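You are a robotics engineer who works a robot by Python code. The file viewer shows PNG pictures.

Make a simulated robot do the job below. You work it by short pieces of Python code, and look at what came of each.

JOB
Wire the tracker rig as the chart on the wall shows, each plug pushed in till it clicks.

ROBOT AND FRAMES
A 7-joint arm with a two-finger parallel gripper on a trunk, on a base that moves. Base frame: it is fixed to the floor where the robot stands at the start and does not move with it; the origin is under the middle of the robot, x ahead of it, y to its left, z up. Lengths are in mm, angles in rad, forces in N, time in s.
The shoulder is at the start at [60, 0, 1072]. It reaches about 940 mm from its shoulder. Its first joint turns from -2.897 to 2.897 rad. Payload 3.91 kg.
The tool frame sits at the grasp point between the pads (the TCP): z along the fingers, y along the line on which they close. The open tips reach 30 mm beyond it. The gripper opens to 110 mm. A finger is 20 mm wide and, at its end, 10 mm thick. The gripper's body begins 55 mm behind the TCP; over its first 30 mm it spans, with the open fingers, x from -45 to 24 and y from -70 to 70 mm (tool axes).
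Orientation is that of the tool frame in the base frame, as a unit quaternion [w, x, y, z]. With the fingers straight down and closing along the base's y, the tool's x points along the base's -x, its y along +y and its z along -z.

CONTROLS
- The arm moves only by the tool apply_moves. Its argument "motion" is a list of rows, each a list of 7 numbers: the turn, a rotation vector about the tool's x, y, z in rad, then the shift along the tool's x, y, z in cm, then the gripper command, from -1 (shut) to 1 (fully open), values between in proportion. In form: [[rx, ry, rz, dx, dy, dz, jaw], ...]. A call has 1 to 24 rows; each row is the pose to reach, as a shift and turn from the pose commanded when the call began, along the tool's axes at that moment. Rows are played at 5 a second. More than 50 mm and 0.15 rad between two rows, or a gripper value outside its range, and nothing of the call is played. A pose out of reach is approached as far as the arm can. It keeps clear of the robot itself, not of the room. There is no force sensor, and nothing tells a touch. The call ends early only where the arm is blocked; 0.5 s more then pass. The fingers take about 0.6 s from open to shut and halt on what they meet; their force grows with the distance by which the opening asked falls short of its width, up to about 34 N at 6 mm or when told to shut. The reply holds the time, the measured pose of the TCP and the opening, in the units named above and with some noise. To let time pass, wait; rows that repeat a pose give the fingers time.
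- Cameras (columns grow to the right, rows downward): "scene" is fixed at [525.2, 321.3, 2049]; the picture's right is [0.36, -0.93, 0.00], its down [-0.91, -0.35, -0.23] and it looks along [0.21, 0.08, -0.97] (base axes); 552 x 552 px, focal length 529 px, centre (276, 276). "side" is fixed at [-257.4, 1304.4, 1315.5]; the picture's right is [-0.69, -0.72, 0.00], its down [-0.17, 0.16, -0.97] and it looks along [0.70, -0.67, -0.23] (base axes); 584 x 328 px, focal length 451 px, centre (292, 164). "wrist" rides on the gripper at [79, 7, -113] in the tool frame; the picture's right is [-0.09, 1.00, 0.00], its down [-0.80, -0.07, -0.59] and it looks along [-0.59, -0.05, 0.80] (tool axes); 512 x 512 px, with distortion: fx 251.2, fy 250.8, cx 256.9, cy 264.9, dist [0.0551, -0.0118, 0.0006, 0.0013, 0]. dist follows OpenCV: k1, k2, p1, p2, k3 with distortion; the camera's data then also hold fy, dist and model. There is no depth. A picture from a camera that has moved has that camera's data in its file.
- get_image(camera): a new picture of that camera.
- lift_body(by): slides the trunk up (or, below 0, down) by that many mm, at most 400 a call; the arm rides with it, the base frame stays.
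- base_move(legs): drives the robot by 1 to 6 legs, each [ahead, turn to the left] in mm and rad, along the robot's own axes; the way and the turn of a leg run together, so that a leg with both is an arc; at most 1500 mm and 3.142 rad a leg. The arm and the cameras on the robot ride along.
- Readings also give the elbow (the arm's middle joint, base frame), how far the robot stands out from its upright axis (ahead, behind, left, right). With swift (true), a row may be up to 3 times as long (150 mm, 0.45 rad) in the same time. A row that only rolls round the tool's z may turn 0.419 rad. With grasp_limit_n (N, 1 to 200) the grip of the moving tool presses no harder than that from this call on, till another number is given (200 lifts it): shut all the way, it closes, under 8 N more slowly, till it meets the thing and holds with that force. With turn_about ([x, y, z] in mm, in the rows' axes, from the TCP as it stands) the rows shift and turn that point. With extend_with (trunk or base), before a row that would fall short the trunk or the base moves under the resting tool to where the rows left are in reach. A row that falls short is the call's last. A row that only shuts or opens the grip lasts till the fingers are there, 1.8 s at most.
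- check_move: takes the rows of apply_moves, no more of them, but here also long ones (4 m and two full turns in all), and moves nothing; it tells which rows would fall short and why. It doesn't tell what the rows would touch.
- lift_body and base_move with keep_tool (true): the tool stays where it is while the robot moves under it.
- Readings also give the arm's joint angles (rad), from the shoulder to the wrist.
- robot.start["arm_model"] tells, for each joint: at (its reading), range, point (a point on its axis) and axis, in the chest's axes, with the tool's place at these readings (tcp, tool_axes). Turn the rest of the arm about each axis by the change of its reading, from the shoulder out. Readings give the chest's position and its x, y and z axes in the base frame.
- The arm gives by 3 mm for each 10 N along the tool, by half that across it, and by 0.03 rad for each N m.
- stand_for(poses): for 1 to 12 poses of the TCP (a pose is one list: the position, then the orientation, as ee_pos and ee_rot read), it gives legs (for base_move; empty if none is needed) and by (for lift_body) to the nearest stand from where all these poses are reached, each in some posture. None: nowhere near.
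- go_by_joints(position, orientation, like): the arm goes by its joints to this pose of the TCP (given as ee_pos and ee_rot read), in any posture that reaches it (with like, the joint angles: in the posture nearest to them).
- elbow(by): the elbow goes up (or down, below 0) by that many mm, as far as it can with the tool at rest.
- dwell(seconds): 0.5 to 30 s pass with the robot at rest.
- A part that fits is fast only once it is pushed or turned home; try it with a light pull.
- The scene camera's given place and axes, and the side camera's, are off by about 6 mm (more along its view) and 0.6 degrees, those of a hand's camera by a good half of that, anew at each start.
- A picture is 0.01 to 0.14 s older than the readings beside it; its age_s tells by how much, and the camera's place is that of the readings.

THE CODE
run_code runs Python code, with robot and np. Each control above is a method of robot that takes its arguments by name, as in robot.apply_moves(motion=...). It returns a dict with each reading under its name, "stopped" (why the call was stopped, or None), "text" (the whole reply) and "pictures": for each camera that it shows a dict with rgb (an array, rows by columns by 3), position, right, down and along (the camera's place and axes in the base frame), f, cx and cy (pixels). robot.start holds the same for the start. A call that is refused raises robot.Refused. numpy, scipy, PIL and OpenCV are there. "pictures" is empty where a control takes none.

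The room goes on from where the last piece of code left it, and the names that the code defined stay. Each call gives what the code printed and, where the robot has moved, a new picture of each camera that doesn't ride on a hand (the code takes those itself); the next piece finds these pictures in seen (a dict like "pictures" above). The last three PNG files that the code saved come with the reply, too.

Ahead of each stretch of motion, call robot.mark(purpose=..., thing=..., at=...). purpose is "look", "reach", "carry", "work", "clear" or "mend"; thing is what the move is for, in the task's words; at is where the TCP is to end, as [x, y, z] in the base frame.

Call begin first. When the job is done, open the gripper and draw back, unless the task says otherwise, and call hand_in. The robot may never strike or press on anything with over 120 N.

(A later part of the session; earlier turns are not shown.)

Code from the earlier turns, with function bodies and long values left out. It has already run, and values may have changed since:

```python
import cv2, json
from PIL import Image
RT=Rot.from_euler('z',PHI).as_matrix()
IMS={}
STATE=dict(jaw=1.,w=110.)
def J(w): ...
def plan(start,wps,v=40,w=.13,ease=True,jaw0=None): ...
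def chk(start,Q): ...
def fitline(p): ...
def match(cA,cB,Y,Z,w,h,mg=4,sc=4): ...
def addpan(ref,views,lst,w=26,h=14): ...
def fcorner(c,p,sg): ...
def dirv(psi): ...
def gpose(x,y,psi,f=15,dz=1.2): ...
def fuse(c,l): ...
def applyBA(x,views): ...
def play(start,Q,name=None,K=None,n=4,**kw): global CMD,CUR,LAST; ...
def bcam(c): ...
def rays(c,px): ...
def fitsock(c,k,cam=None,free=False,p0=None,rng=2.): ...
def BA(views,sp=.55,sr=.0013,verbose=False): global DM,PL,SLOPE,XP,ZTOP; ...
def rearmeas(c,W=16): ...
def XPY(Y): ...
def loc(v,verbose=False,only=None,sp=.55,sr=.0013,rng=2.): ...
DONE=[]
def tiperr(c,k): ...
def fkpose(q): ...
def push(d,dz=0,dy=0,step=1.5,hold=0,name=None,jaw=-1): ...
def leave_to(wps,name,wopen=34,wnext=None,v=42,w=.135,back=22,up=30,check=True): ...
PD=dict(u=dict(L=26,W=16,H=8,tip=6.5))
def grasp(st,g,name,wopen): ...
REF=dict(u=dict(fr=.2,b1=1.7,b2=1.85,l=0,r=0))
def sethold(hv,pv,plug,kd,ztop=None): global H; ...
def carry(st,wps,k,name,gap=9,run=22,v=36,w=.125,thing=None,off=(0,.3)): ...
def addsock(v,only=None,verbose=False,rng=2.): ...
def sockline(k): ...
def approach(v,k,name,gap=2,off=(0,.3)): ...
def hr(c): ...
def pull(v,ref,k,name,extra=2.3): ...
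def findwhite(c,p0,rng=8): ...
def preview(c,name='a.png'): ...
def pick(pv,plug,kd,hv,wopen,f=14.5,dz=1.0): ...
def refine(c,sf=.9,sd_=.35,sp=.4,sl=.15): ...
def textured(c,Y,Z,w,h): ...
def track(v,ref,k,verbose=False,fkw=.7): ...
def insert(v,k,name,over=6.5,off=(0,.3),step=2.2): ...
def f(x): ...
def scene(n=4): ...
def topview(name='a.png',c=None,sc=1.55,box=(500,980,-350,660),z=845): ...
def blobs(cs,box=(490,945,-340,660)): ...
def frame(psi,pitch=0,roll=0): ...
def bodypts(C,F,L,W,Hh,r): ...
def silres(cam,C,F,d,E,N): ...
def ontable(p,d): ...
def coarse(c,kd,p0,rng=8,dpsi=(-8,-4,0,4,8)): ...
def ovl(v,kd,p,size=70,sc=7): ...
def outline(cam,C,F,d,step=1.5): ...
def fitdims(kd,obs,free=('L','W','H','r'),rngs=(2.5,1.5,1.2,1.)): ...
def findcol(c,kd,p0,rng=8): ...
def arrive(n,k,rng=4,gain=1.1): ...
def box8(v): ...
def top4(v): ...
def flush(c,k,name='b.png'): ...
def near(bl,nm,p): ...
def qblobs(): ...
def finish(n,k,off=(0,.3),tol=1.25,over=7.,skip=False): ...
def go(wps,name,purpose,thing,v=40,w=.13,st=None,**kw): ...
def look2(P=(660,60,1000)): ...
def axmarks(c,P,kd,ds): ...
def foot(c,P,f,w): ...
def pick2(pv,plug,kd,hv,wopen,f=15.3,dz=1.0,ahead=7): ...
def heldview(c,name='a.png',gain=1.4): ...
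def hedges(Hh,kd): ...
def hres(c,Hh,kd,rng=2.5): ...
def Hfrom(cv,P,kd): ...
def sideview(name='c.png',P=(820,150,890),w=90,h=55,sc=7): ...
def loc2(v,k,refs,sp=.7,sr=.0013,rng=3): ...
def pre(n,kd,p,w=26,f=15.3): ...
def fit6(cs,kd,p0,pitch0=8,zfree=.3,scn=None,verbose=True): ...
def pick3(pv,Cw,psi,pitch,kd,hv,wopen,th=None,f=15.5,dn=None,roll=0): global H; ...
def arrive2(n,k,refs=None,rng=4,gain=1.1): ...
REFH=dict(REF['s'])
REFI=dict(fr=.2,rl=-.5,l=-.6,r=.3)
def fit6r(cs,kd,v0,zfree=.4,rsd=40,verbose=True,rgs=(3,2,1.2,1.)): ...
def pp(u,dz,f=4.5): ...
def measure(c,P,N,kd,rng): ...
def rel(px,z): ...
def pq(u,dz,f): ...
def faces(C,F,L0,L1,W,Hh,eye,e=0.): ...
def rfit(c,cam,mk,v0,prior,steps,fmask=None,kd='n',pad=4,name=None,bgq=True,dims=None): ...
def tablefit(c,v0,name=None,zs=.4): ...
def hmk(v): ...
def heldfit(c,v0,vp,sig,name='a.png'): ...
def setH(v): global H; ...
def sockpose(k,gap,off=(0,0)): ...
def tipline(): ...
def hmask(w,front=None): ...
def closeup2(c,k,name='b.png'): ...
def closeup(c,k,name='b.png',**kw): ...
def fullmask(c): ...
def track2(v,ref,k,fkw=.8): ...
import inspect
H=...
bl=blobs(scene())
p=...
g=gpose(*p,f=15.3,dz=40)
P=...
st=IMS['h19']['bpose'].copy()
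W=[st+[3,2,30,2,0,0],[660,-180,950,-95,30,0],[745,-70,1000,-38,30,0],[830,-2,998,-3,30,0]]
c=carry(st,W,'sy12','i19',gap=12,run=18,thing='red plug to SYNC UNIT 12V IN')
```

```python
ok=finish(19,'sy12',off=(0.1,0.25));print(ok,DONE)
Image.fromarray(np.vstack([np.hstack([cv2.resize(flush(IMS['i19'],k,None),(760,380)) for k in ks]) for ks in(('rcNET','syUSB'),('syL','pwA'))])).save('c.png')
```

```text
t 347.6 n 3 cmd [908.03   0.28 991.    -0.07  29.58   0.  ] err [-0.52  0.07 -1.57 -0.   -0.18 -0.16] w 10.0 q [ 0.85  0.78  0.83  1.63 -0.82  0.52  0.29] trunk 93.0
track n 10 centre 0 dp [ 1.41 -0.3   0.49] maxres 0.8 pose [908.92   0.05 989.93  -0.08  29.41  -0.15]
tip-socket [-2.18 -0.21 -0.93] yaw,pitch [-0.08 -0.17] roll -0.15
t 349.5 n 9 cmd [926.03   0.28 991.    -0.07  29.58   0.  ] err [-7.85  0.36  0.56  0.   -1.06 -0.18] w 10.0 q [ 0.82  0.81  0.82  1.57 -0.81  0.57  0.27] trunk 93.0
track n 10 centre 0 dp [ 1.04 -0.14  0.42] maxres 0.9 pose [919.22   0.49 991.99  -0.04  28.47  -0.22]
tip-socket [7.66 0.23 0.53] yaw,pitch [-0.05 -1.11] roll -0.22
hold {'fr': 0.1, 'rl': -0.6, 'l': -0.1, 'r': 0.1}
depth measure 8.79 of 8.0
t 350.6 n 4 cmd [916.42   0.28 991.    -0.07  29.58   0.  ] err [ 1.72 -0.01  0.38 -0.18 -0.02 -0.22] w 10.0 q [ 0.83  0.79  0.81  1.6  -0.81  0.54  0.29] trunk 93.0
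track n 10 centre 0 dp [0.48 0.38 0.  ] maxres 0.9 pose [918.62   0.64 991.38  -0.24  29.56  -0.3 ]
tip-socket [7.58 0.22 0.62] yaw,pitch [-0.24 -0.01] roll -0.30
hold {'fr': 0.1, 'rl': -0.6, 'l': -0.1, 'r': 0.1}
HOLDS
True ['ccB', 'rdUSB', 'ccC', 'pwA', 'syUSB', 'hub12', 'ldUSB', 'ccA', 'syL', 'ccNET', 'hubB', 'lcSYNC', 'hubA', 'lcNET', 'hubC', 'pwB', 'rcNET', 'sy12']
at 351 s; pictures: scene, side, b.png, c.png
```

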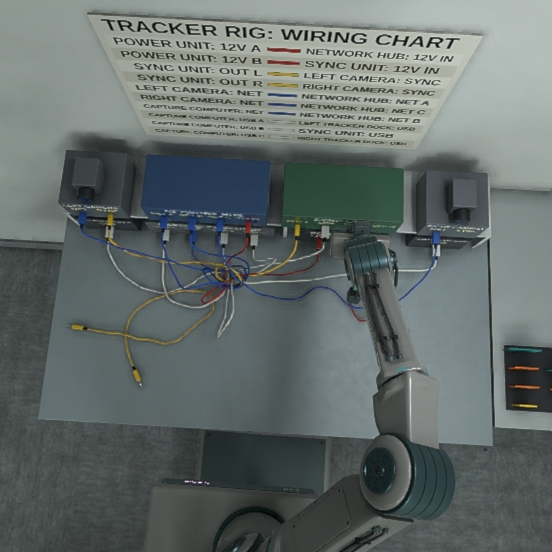

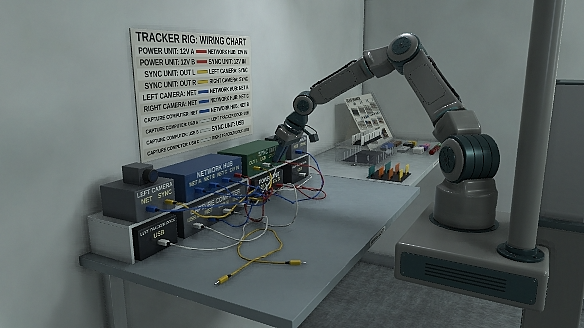

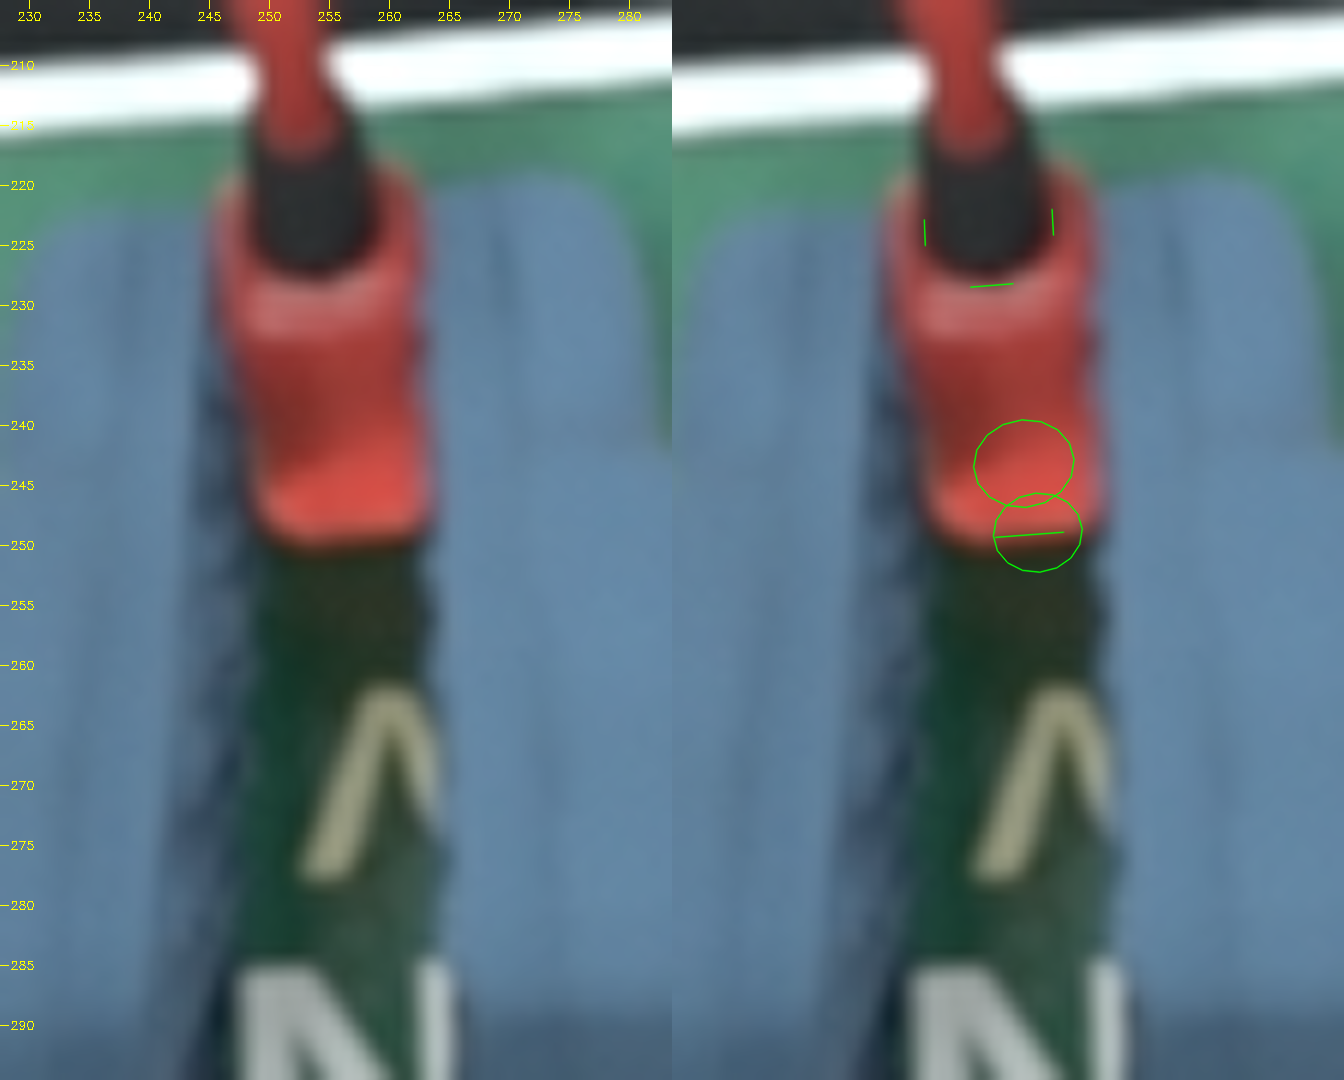

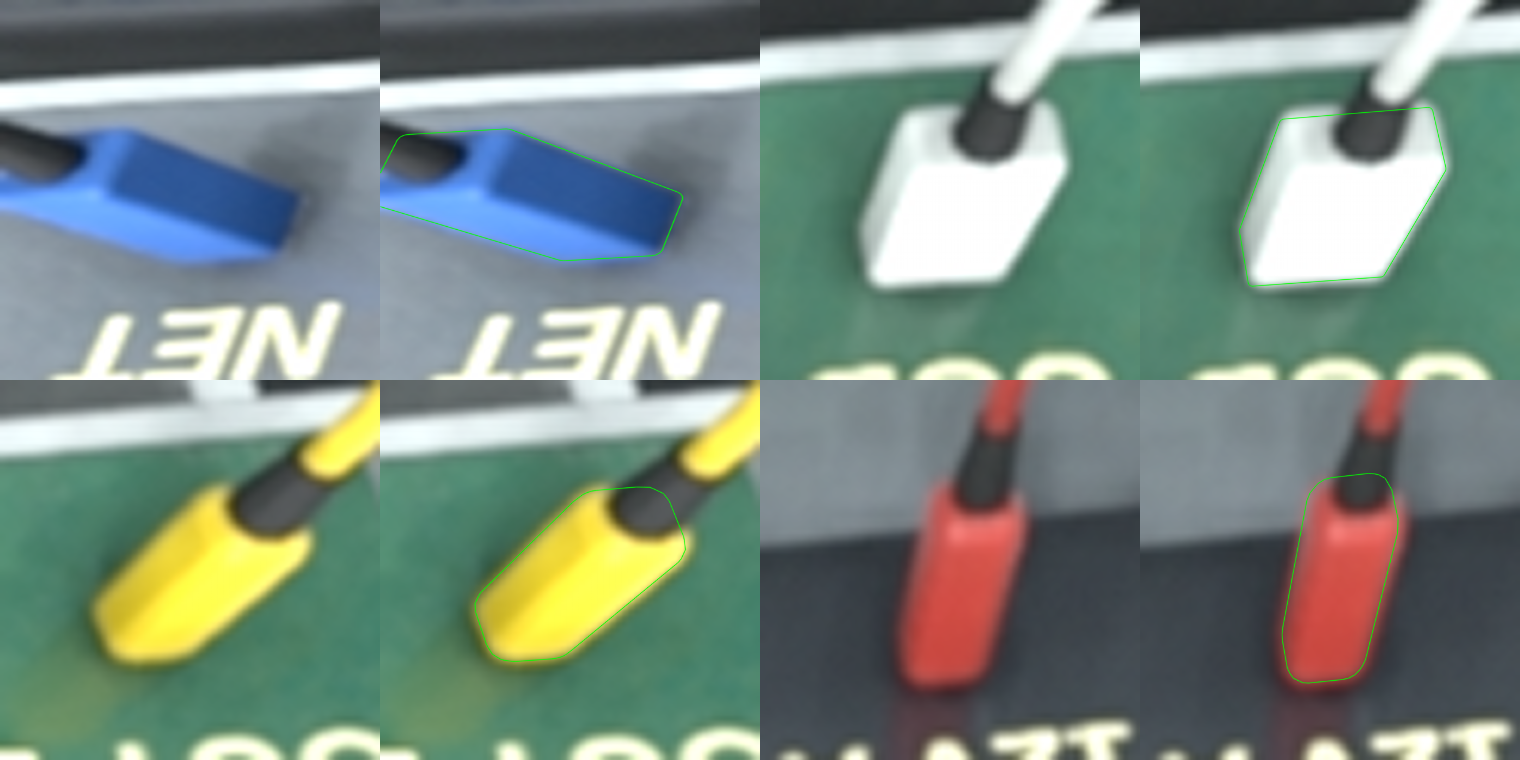

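```python
bl=blobs(scene());p=near(bl,'yel',np.array([615,457,-151.]));print(p)
g=gpose(*p,f=15.3,dz=40)
STATE.update(next='yellow plug',sock=None)
c=leave_to([[810,50,1075,-22,30],[650,290,1060,-100,30],g+[2,-8,40,4,0,0],g],'p20',wopen=22,wnext=21,v=47,w=.14)
if c is not None:
    REF['s']=REFH
    P=pre(20,'s',p,21);print(P,LAST['elbow'])
    topview('c.png')
```

```text
red [937.1  64.3] axis 179 area 147
red [714.2 602.5] axis 85 area 195
red [615. 457.] axis 30 area 210
yel [714.2 602.7] axis 85 area 236
yel [615.1 457. ] axis 29 area 244
blue [935.8 361. ] axis 173 area 281
[ 615.06  457.   -150.74]
t 356.6 n 23 cmd [ 628.41  464.48  911.8  -150.74   30.      0.  ] err [-0.2   1.53  2.55  0.01 -0.24  0.12] w 21.7 q [-1.    0.8  -0.45  1.65  0.36  1.31  3.01] trunk 93.0
loc [] dp [0. 0. 0. 0. 0. 0.] res [] pose [ 628.21  466.01  914.35 -150.74   29.76    0.12]
s plug [ 614.36  457.47 -150.41] rms 0.27 n 42
[ 614.36  457.47 -150.41] [317.6, 530.1, 1311.2]
at 357 s; pictures: scene, side, a.png, b.png, c.png
```

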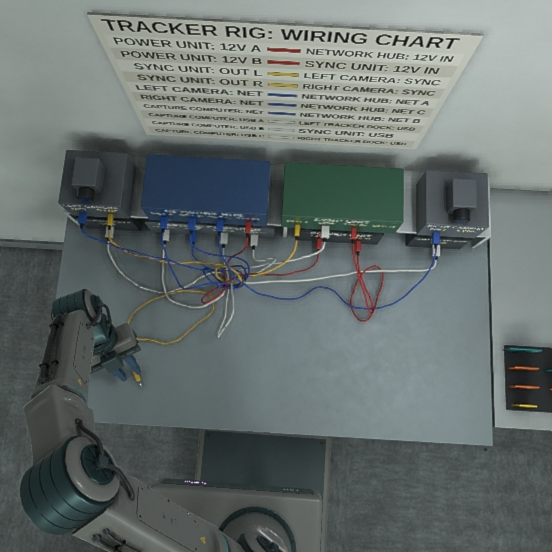

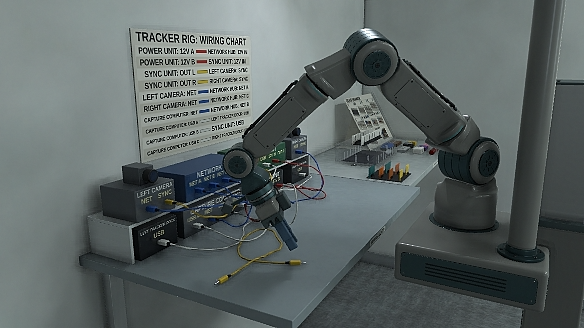

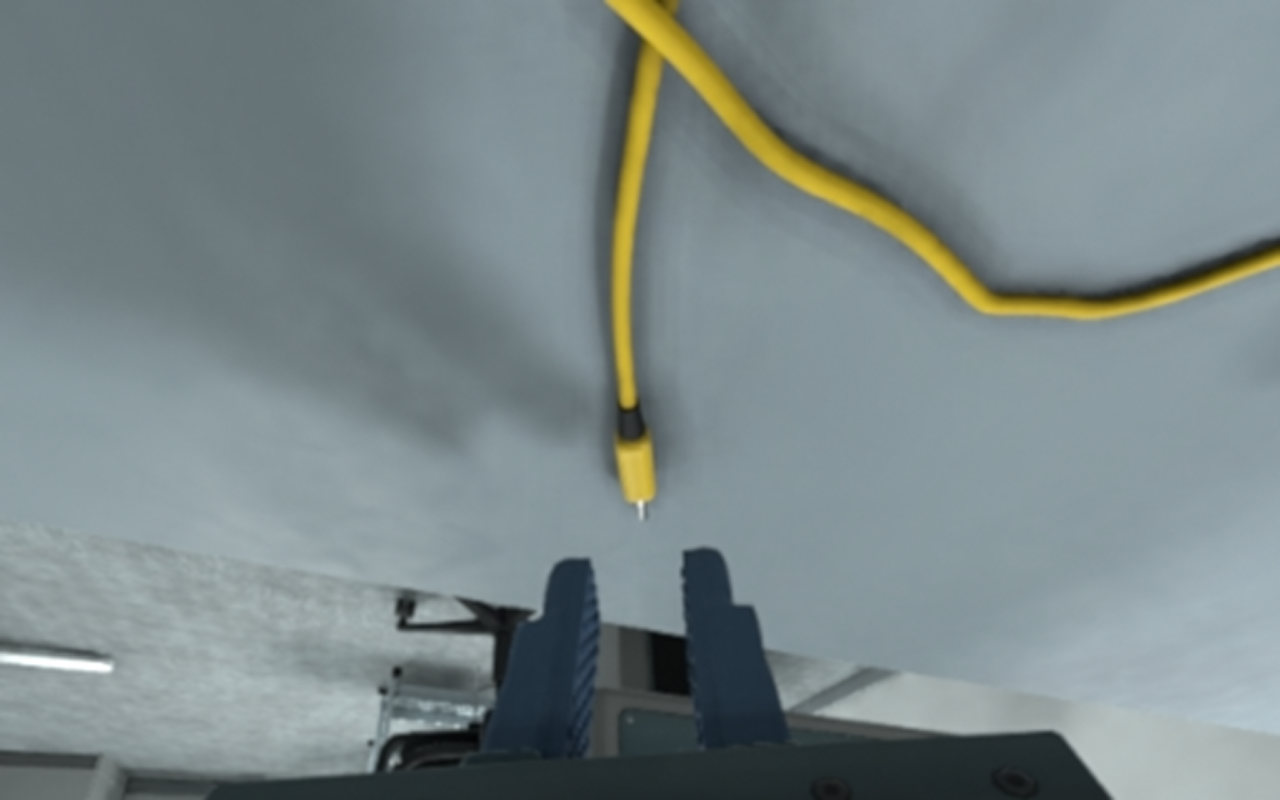

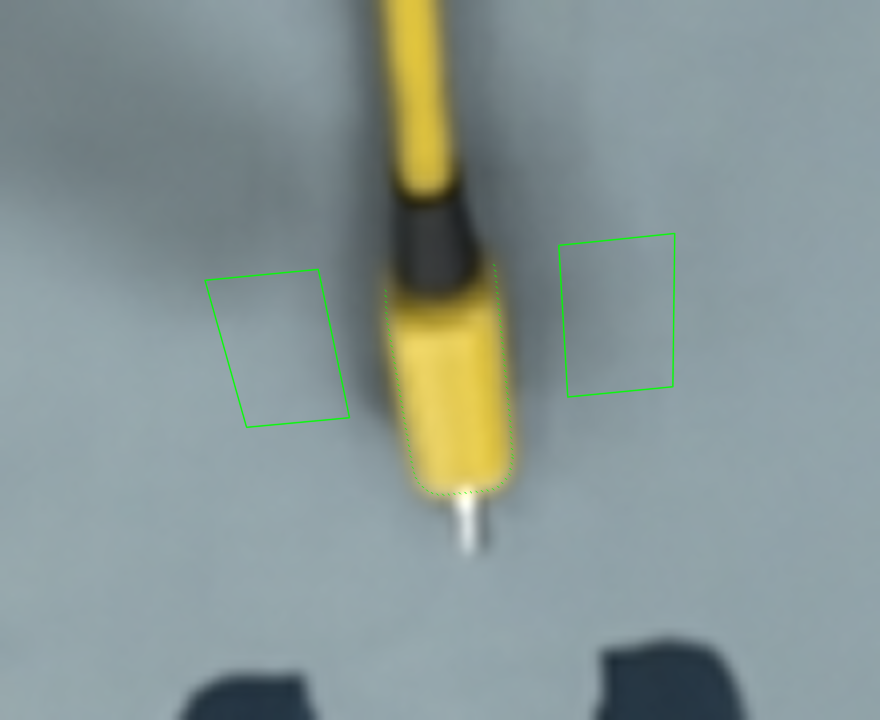

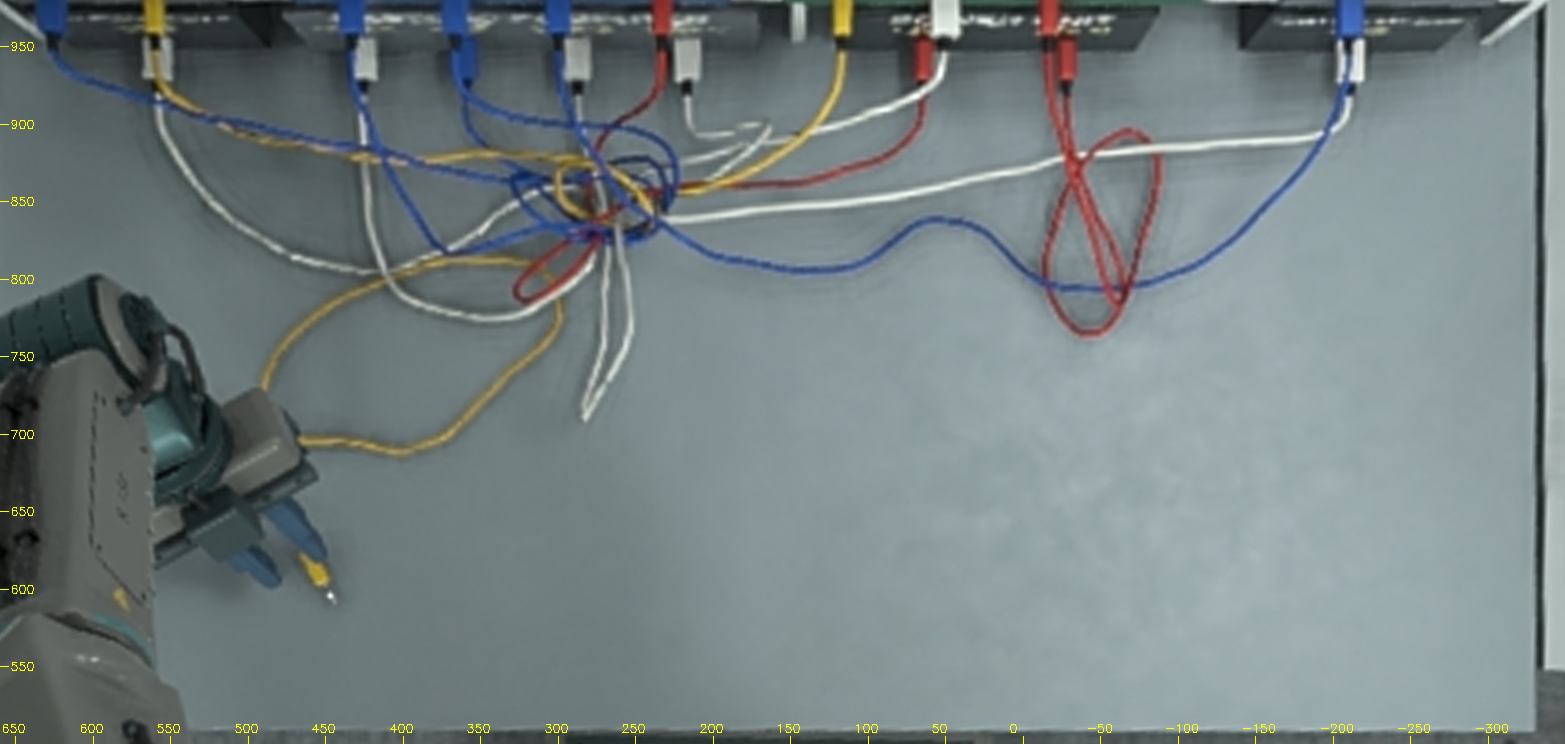

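```python
g=gpose(*P,f=15.3,dz=1.);t=chk(IMS['p20']['bpose'],[np.r_[g,J(21)]]);print(t,PD['s'],REFH,REFI)
if t=='every row is in reach':
    c=pick('p20',P,'s','h20',21,f=15.3,dz=.7)
    refine(c,sd_=.5,sp=.5);heldview(c,'a.png');print(H, sockpose('rcSYNC',12))
```

```text
every row is in reach {'L': 25.6, 'W': 9.6, 'H': 10.0, 'r': 2.8, 'tip': 14.0, 'tw': (3.5, 3.5)} {'fr': 0.0, 'rl': 0.1, 'l': -0.4, 'r': 0.0} {'fr': 0.2, 'rl': -0.5, 'l': -0.6, 'r': 0.3}
t 358.7 n 8 cmd [ 627.67  465.03  872.5  -150.41   30.      0.  ] err [ 0.05 -0.08 -2.38  0.12  0.15  0.01] w 8.4 q [-1.08  0.92 -0.57  1.65  0.49  1.28  2.9 ] trunk 93.0
pose [ 627.15  464.94  870.66 -150.13   30.16    0.03] fwd 14.81 down 24.86
res-ref {'fr': -0.5, 'rl': -0.6, 'l': -0.1, 'r': -0.1}
refine fwd,up,pitch,lat [-0.29 -0.22 -0.    0.03]
hold {'fr': 0.0, 'rl': 0.0, 'l': -0.1, 'r': 0.0}
{'C': array([ 0.05,  0.03, 28.97]), 'ax': array([-0.86,  0.  ,  0.5 ]), 'tip': 26.8, 'kd': 's'} [ 893.9  -234.67  989.33   -0.07   30.16    0.  ]
at 359 s; pictures: scene, side, a.png
```

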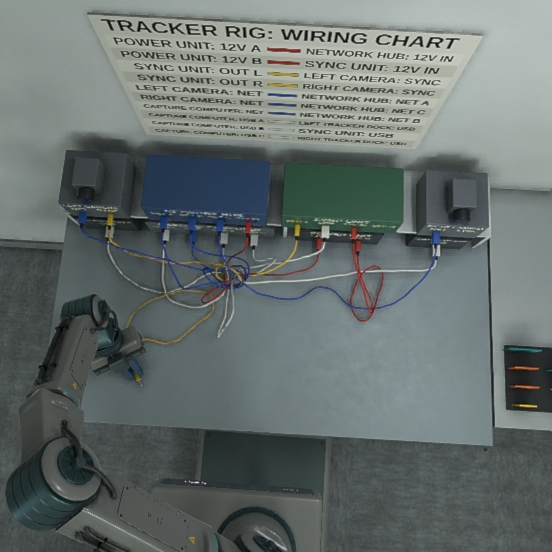

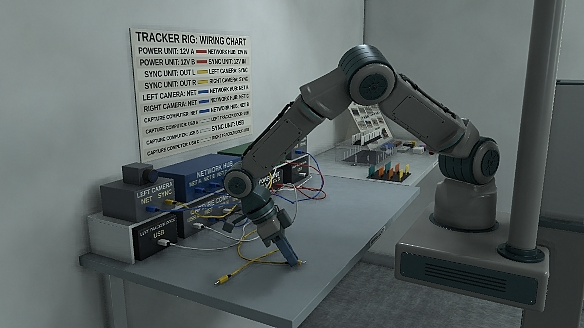

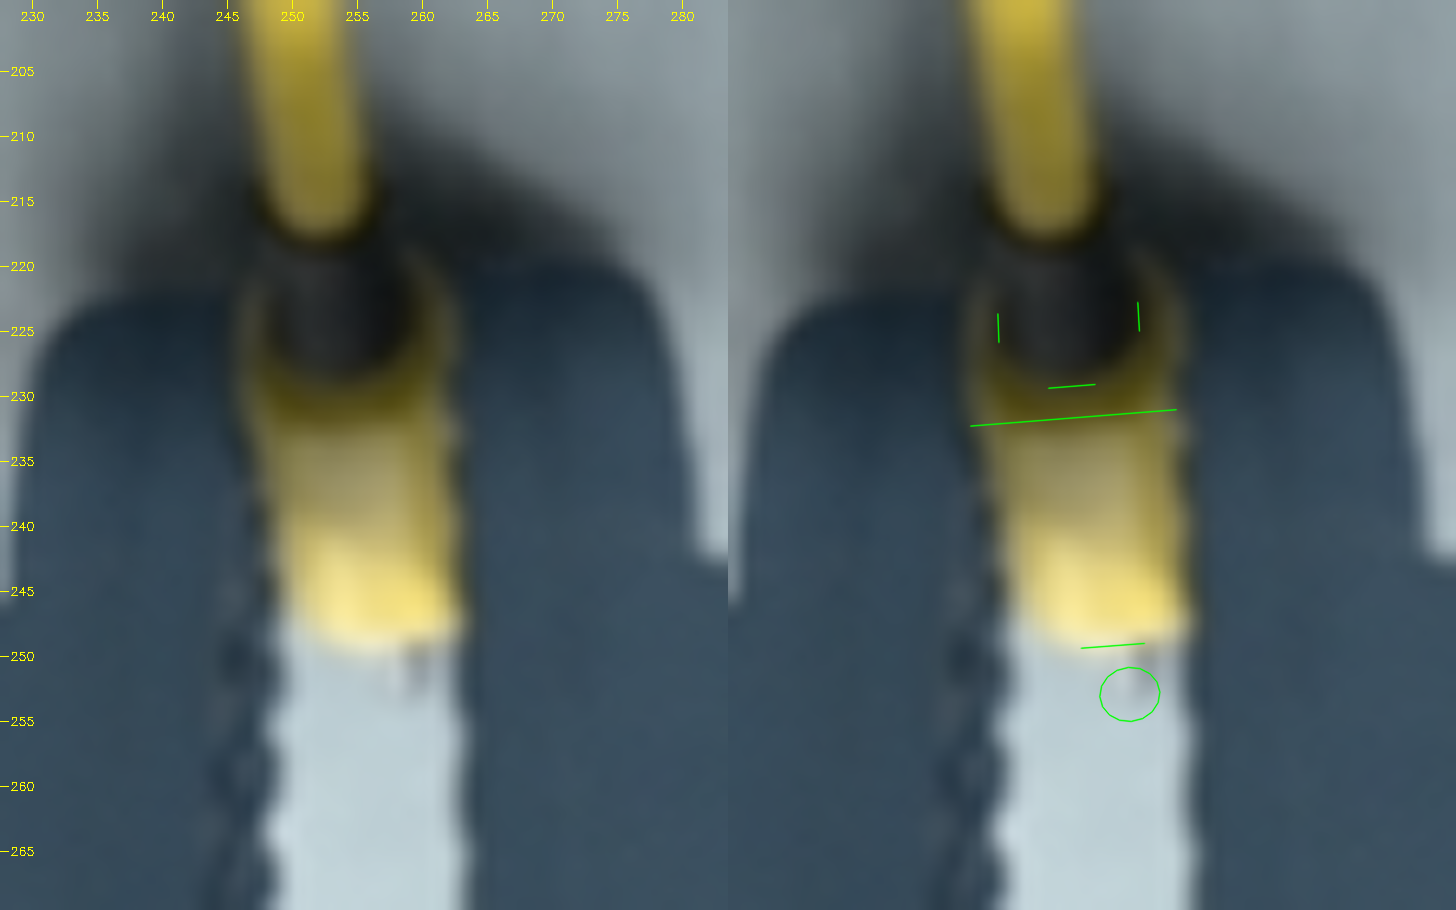

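```python
st=IMS['h20']['bpose'].copy()
W=[st+[-3,-3,28,2,0,0],[555,370,912,-112,30,0],[545,100,920,-88,30,0],[570,-160,950,-62,30,0],[720,-238,1005,-14,30,0],[825,-235,995,-1,30,0]]
c=carry(st,W,'rcSYNC','i20',gap=12,run=18,v=40,thing='yellow plug to RIGHT CAMERA SYNC')
if c is not None:
    REF['s']=REFI
    e=arrive2(20,'rcSYNC',refs=['i18','i2']);topview('c.png')
```

```text
would fall short: row 9, 10, 11, 12, 13, 14, 15 (row 9: joint 4 at its end (1 is at the shoulder); short by 58.0 mm and 0.105 rad; another posture of the arm reaches the last pose; with extend_with the robot looks for a place from which the rows are in reach)
at 359 s; pictures: scene, side
```

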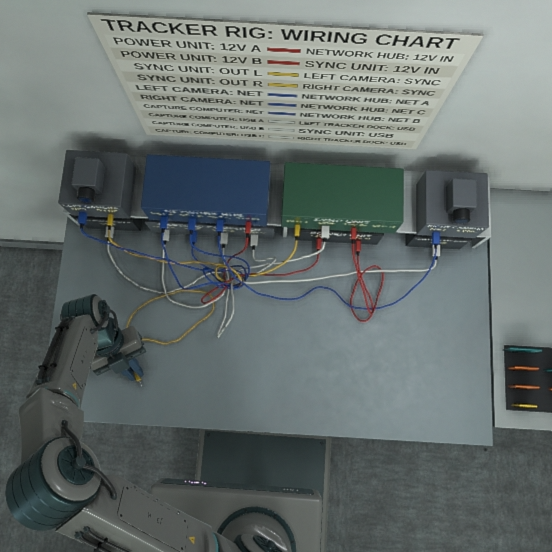

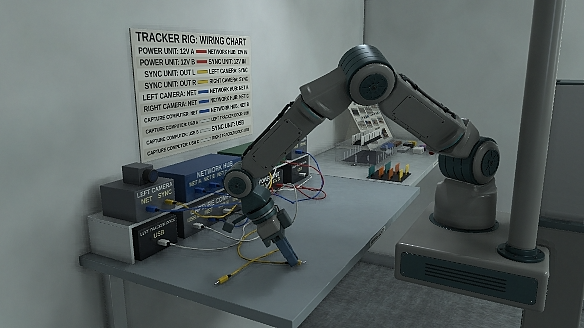

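```python
print(RT.T@np.array(LAST['chest position']))
def trial(W,k,run=18,v=40):
    tg=sockpose(k,12,(0,.3));a=tg-[run,0,0,0,0,0]
    Q=plan(st,list(W)+[a-[12,0,0,0,0,0],a],v=v,w=.125);return len(Q),chk(st,Q)[:150]
for X,ps in((560,-120),(580,-115),(600,-110),(620,-100),(640,-95)):
    W=[st+[-3,-3,28,2,0,0],[X+5,370,912,-130,30,0],[X,100,920,ps,30,0],[X+20,-150,950,ps+25,30,0],[735,-238,1005,-18,30,0],[825,-235,995,-1,30,0]]
    print(X,ps,trial(W,'rcSYNC'))
```

```text
[ 226.23  172.06 1072.1 ]
560 -120 (31, 'every row is in reach')
580 -115 (31, 'every row is in reach')
600 -110 (30, 'every row is in reach')
620 -100 (29, 'every row is in reach')
640 -95 (28, 'every row is in reach')
at 359 s; pictures: scene, side
```

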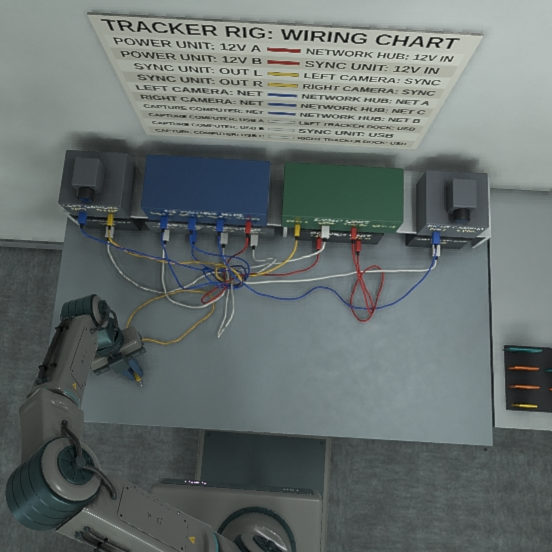

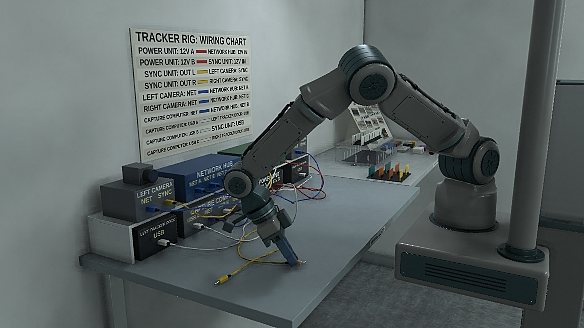

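```python
X,ps=570,-118
W=[st+[-3,-3,28,2,0,0],[X+5,370,912,-130,30,0],[X,100,920,ps,30,0],[X+20,-150,950,ps+27,30,0],[735,-238,1005,-18,30,0],[825,-235,995,-1,30,0]]
c=carry(st,W,'rcSYNC','i20',gap=12,run=18,v=40,thing='yellow plug to RIGHT CAMERA SYNC')
if c is not None:
    REF['s']=REFI
    e=arrive2(20,'rcSYNC',refs=['i18','i2']);topview('c.png')
```

```text
t 366.6 n 34 cmd [ 893.9  -234.67  989.63   -0.07   30.16    0.  ] err [-3.43 -2.6  -4.17 -0.13 -0.08  0.35] w 8.4 q [ 1.07  1.02  0.83  1.16 -0.51  0.76 -0.41] trunk 93.0
elbow [481.7, 33.0, 1248.7]
refine fwd,up,pitch,lat [-0.62 -0.18 -0.02  0.  ]
hold {'fr': -0.1, 'rl': -0.0, 'l': -0.0, 'r': 0.0}
loc [] dp [0. 0. 0. 0. 0. 0.] res [] pose [ 890.47 -237.27  985.46   -0.2    30.08    0.35]
i18 1 median shift [ 0.04 -1.57] []
loc2 n 1 dp [ 0.12  0.11  1.2   0.33 -0.12 -0.04] rms 0.44 pose [ 890.59 -237.16  986.66   -0.2    30.09    0.37]
tip-socket [-15.96  -2.42  -2.91] yaw,pitch [-0.2 -0.1] roll 0.37
at 367 s; pictures: scene, side, b.png, a.png, c.png
```

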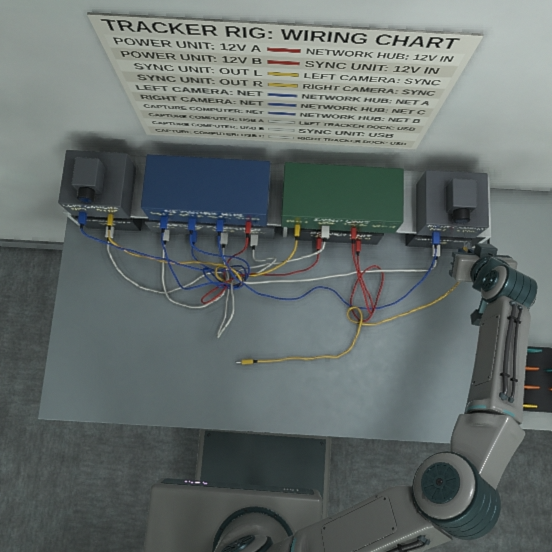

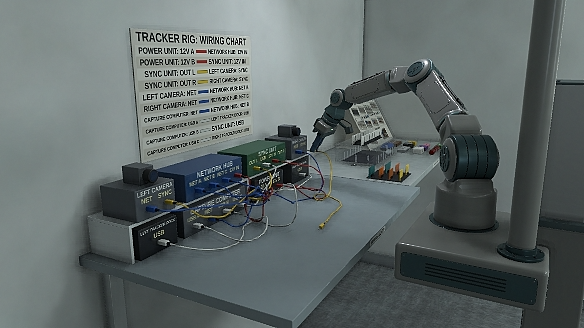

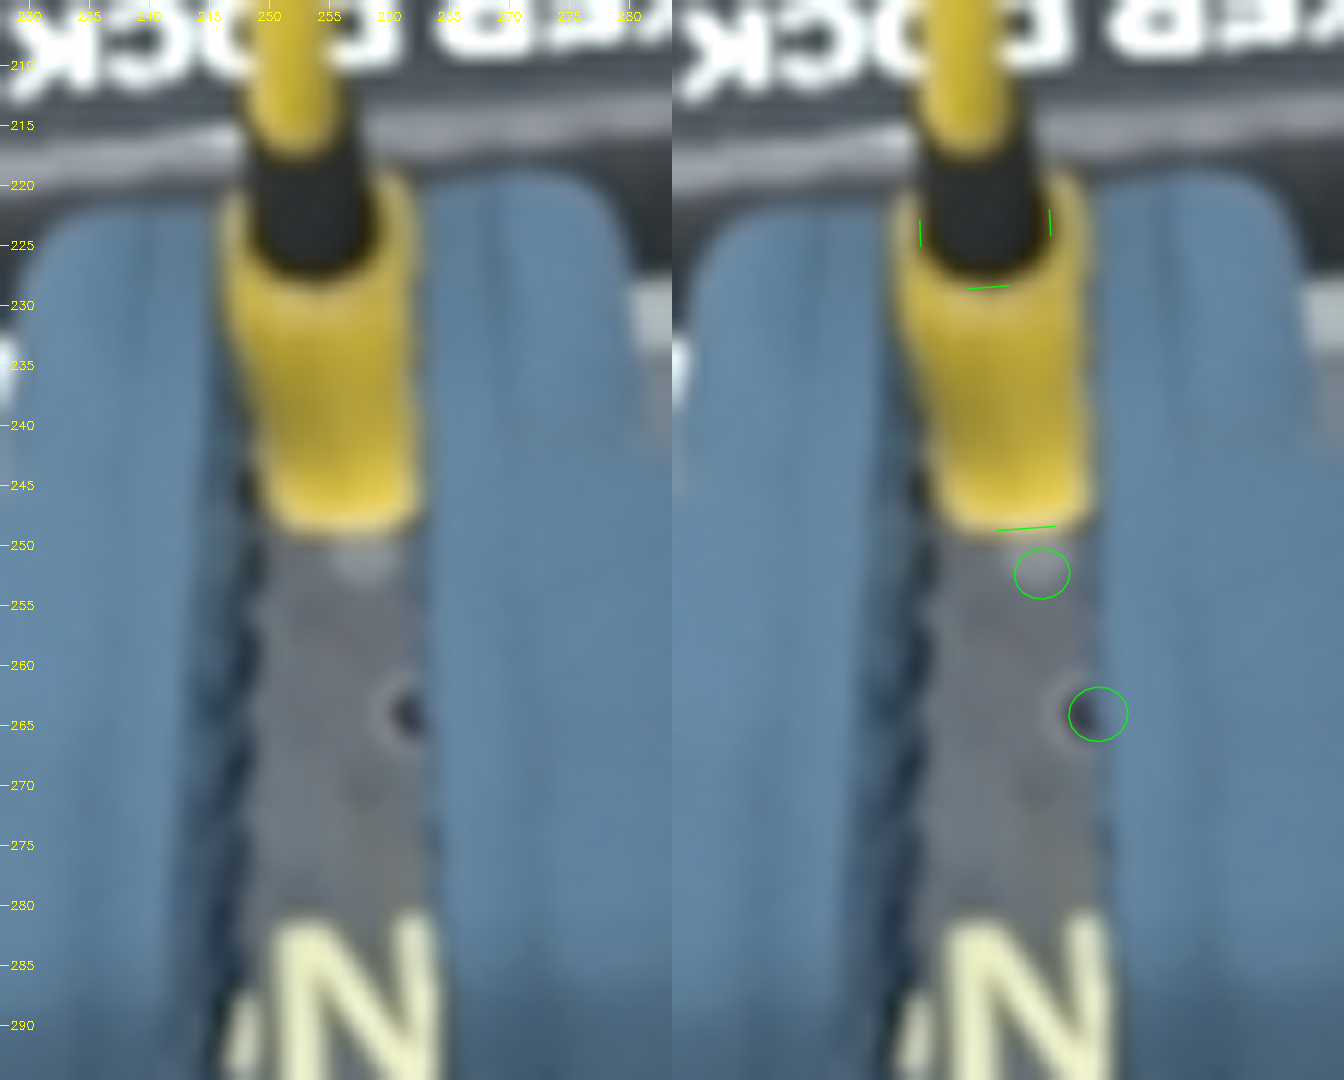

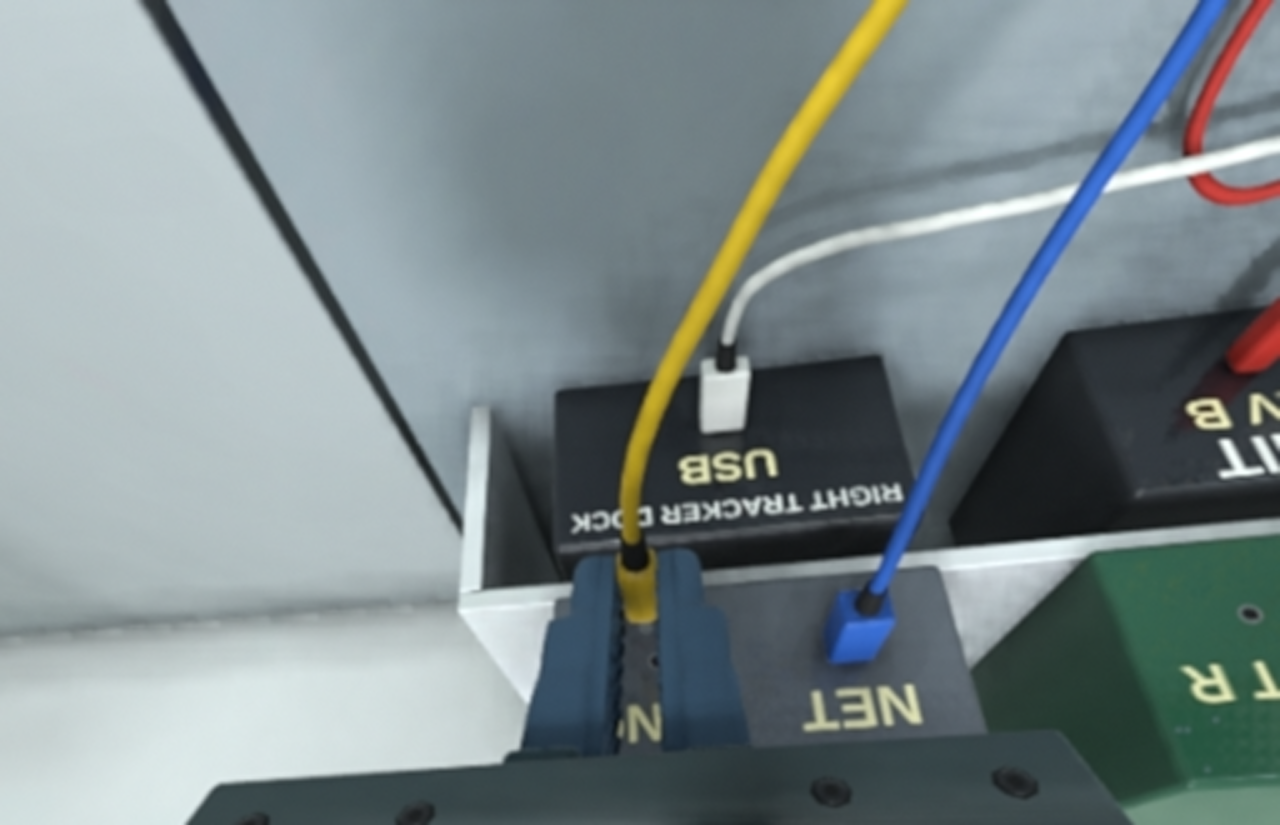

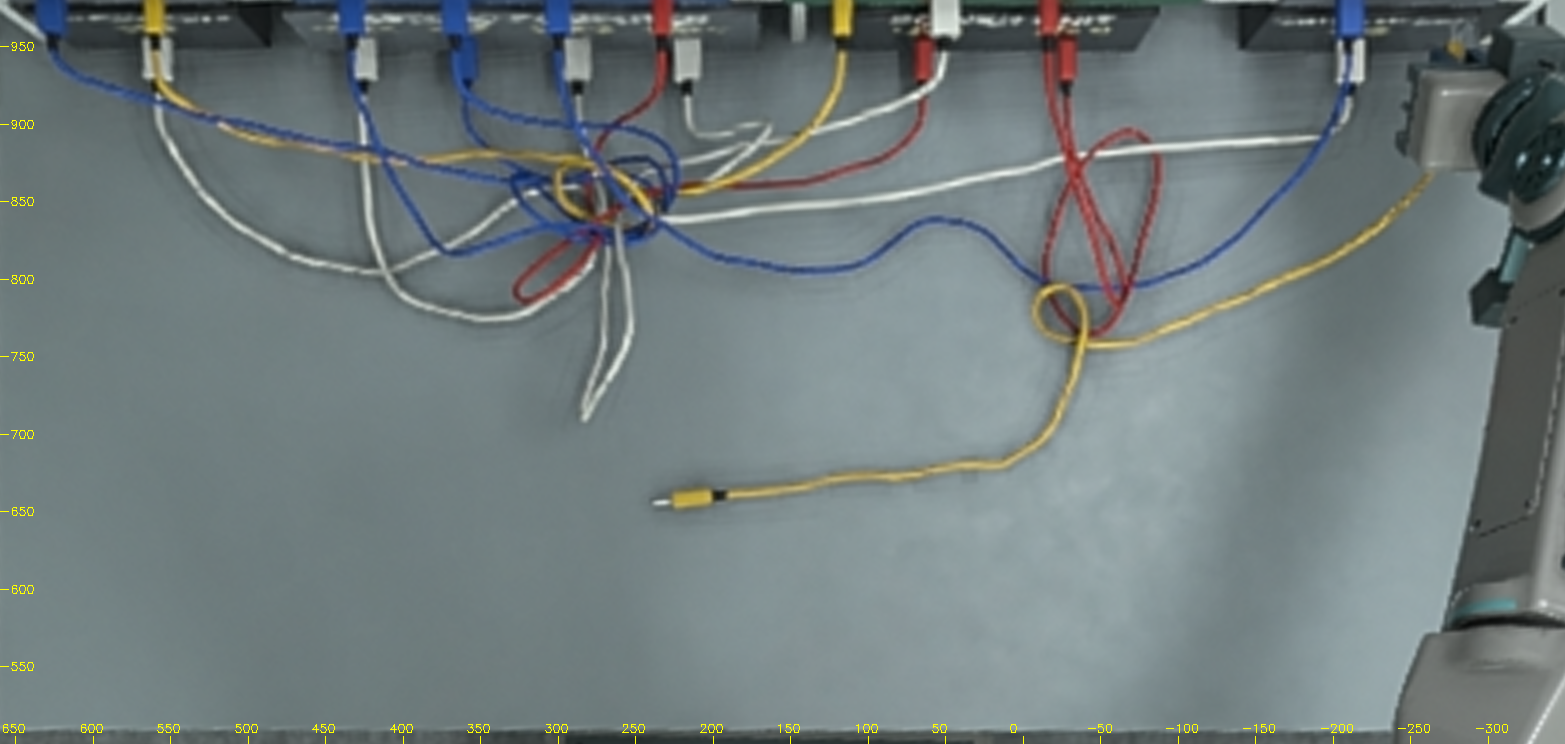

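```python
src=inspect.getsource(loc2).replace('def loc2','def loc3').replace("for dz in(20,37)]","for dz in(20,37,-76,-59)]+[(Y0+dy,Z0+dz,14,15) for dy in(-15,0,15,30,165,180,195,210) for dz in(20,-76,-59)]").replace("q[2]<.65","q[2]<.6")
exec(src)
e=loc3('i20','rcSYNC',['i18','i2','i19'],sp=1.5)
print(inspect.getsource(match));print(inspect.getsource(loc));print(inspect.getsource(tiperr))
```

```text
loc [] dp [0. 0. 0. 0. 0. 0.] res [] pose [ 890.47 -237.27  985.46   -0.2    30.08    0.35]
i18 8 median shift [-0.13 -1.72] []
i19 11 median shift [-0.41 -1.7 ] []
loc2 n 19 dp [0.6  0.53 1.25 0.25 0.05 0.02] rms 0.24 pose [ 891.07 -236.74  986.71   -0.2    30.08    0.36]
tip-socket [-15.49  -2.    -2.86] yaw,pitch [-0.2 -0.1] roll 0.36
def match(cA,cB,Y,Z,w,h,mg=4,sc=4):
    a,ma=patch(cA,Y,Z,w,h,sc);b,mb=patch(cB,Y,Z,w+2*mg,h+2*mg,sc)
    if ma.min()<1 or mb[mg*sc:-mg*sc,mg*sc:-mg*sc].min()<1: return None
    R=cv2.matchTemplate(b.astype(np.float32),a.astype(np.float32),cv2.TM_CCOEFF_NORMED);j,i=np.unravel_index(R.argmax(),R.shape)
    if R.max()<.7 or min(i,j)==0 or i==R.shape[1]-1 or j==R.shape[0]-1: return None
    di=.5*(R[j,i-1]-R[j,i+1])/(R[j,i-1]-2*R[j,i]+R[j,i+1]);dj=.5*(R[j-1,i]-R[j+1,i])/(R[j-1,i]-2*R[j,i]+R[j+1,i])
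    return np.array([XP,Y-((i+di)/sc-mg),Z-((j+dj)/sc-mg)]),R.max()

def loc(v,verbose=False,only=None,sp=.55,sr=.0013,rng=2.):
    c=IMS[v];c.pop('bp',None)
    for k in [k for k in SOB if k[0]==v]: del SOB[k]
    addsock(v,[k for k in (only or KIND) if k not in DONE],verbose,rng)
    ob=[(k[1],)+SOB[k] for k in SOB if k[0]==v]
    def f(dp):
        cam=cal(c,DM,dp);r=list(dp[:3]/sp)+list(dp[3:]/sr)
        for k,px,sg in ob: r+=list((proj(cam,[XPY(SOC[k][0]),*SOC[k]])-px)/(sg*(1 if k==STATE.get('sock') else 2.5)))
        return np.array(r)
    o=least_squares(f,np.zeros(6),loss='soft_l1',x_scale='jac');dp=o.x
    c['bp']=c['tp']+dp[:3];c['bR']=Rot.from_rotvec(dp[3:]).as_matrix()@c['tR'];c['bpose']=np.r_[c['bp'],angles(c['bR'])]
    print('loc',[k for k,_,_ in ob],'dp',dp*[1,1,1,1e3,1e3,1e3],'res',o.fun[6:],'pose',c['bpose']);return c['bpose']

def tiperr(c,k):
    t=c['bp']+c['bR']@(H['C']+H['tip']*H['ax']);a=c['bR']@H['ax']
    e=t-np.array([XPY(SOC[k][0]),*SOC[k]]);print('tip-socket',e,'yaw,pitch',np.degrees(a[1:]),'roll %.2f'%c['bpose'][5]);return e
at 367 s; pictures: b.png
```

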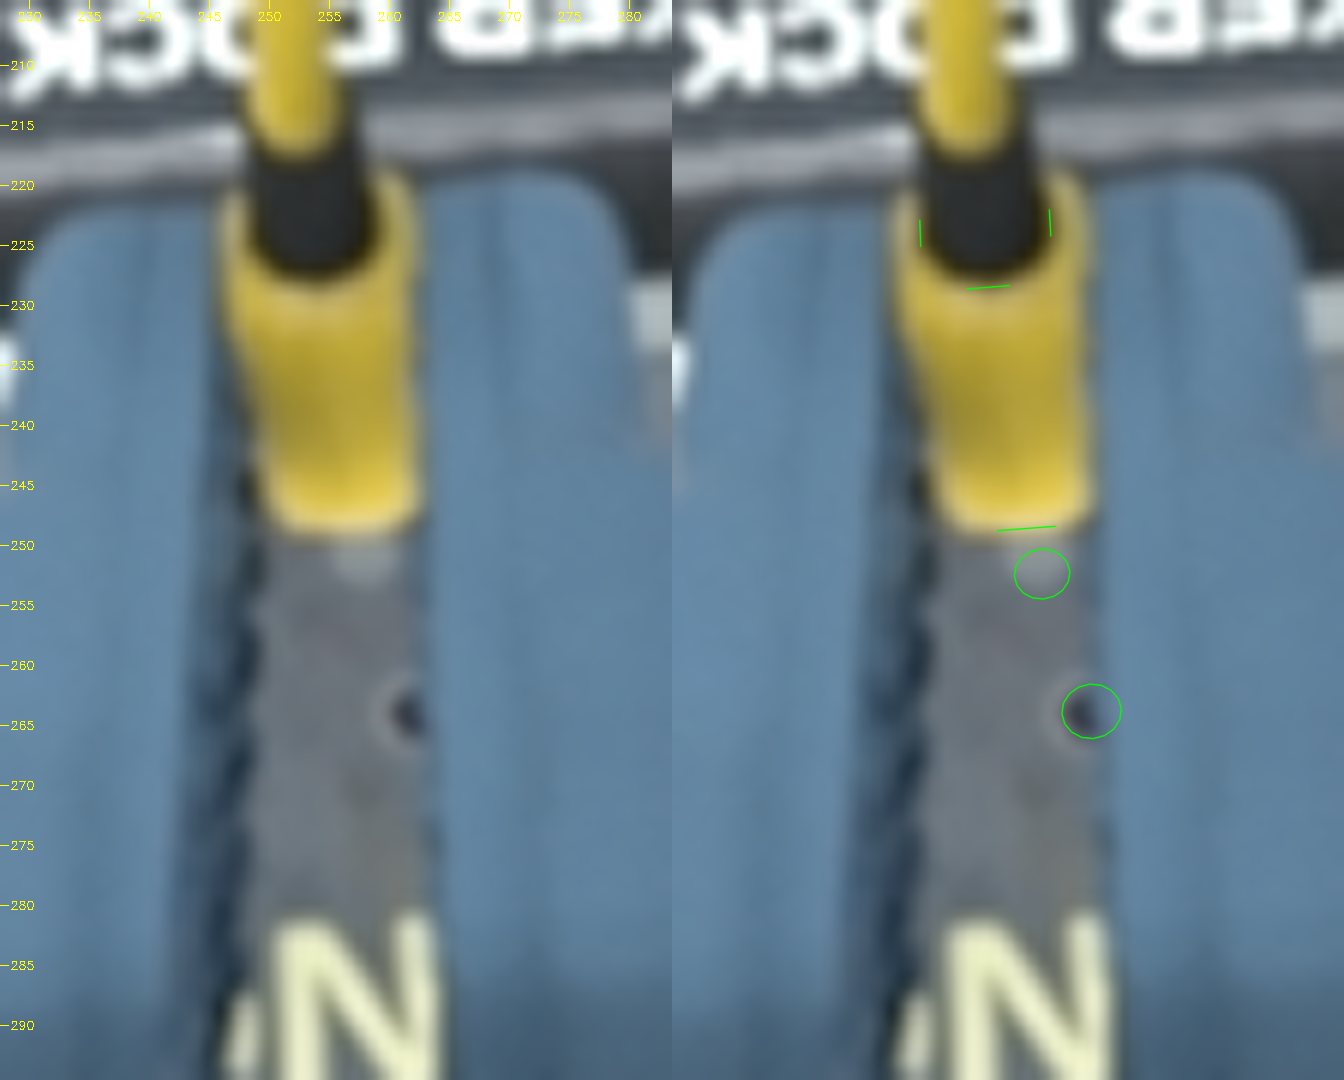

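```python
off=(0.1,0.2)
c=approach('i20','rcSYNC','j20',3,off);e=track('j20','i20','rcSYNC');e1=e.copy();b1=c['bpose'].copy()
e=loc3('j20','rcSYNC',['i20','i18','i19'],sp=1.5);hr(c)
```

```text
t 367.8 n 3 cmd [ 903.51 -234.57  989.7    -0.07   30.18    0.  ] err [-0.07 -0.5   1.13 -0.15 -0.07 -0.1 ] w 8.4 q [ 1.04  1.03  0.82  1.11 -0.51  0.77 -0.4 ] trunk 93.0
track n 4 centre 0 dp [-0.55  0.32  0.1 ] maxres 0.3 pose [ 902.9  -234.75  990.93   -0.2    30.13   -0.15]
tip-socket [-3.64 -0.23  1.39] yaw,pitch [-0.2  -0.05] roll -0.15
loc [] dp [0. 0. 0. 0. 0. 0.] res [] pose [ 903.44 -235.07  990.83   -0.22   30.12   -0.1 ]
i20 14 median shift [-0.48  0.44] []
i18 6 median shift [-0.55  0.54] []
i19 11 median shift [-0.48  0.33] []
loc2 n 31 dp [-0.58  0.31  0.06 -0.24  0.09 -0.08] rms 0.19 pose [ 902.87 -234.76  990.89   -0.22   30.11   -0.11]
tip-socket [-3.68 -0.24  1.34] yaw,pitch [-0.22 -0.07] roll -0.11
hold {'fr': -0.1, 'rl': 0.1, 'l': -0.0, 'r': 0.0}
at 368 s; pictures: scene, side, b.png
```

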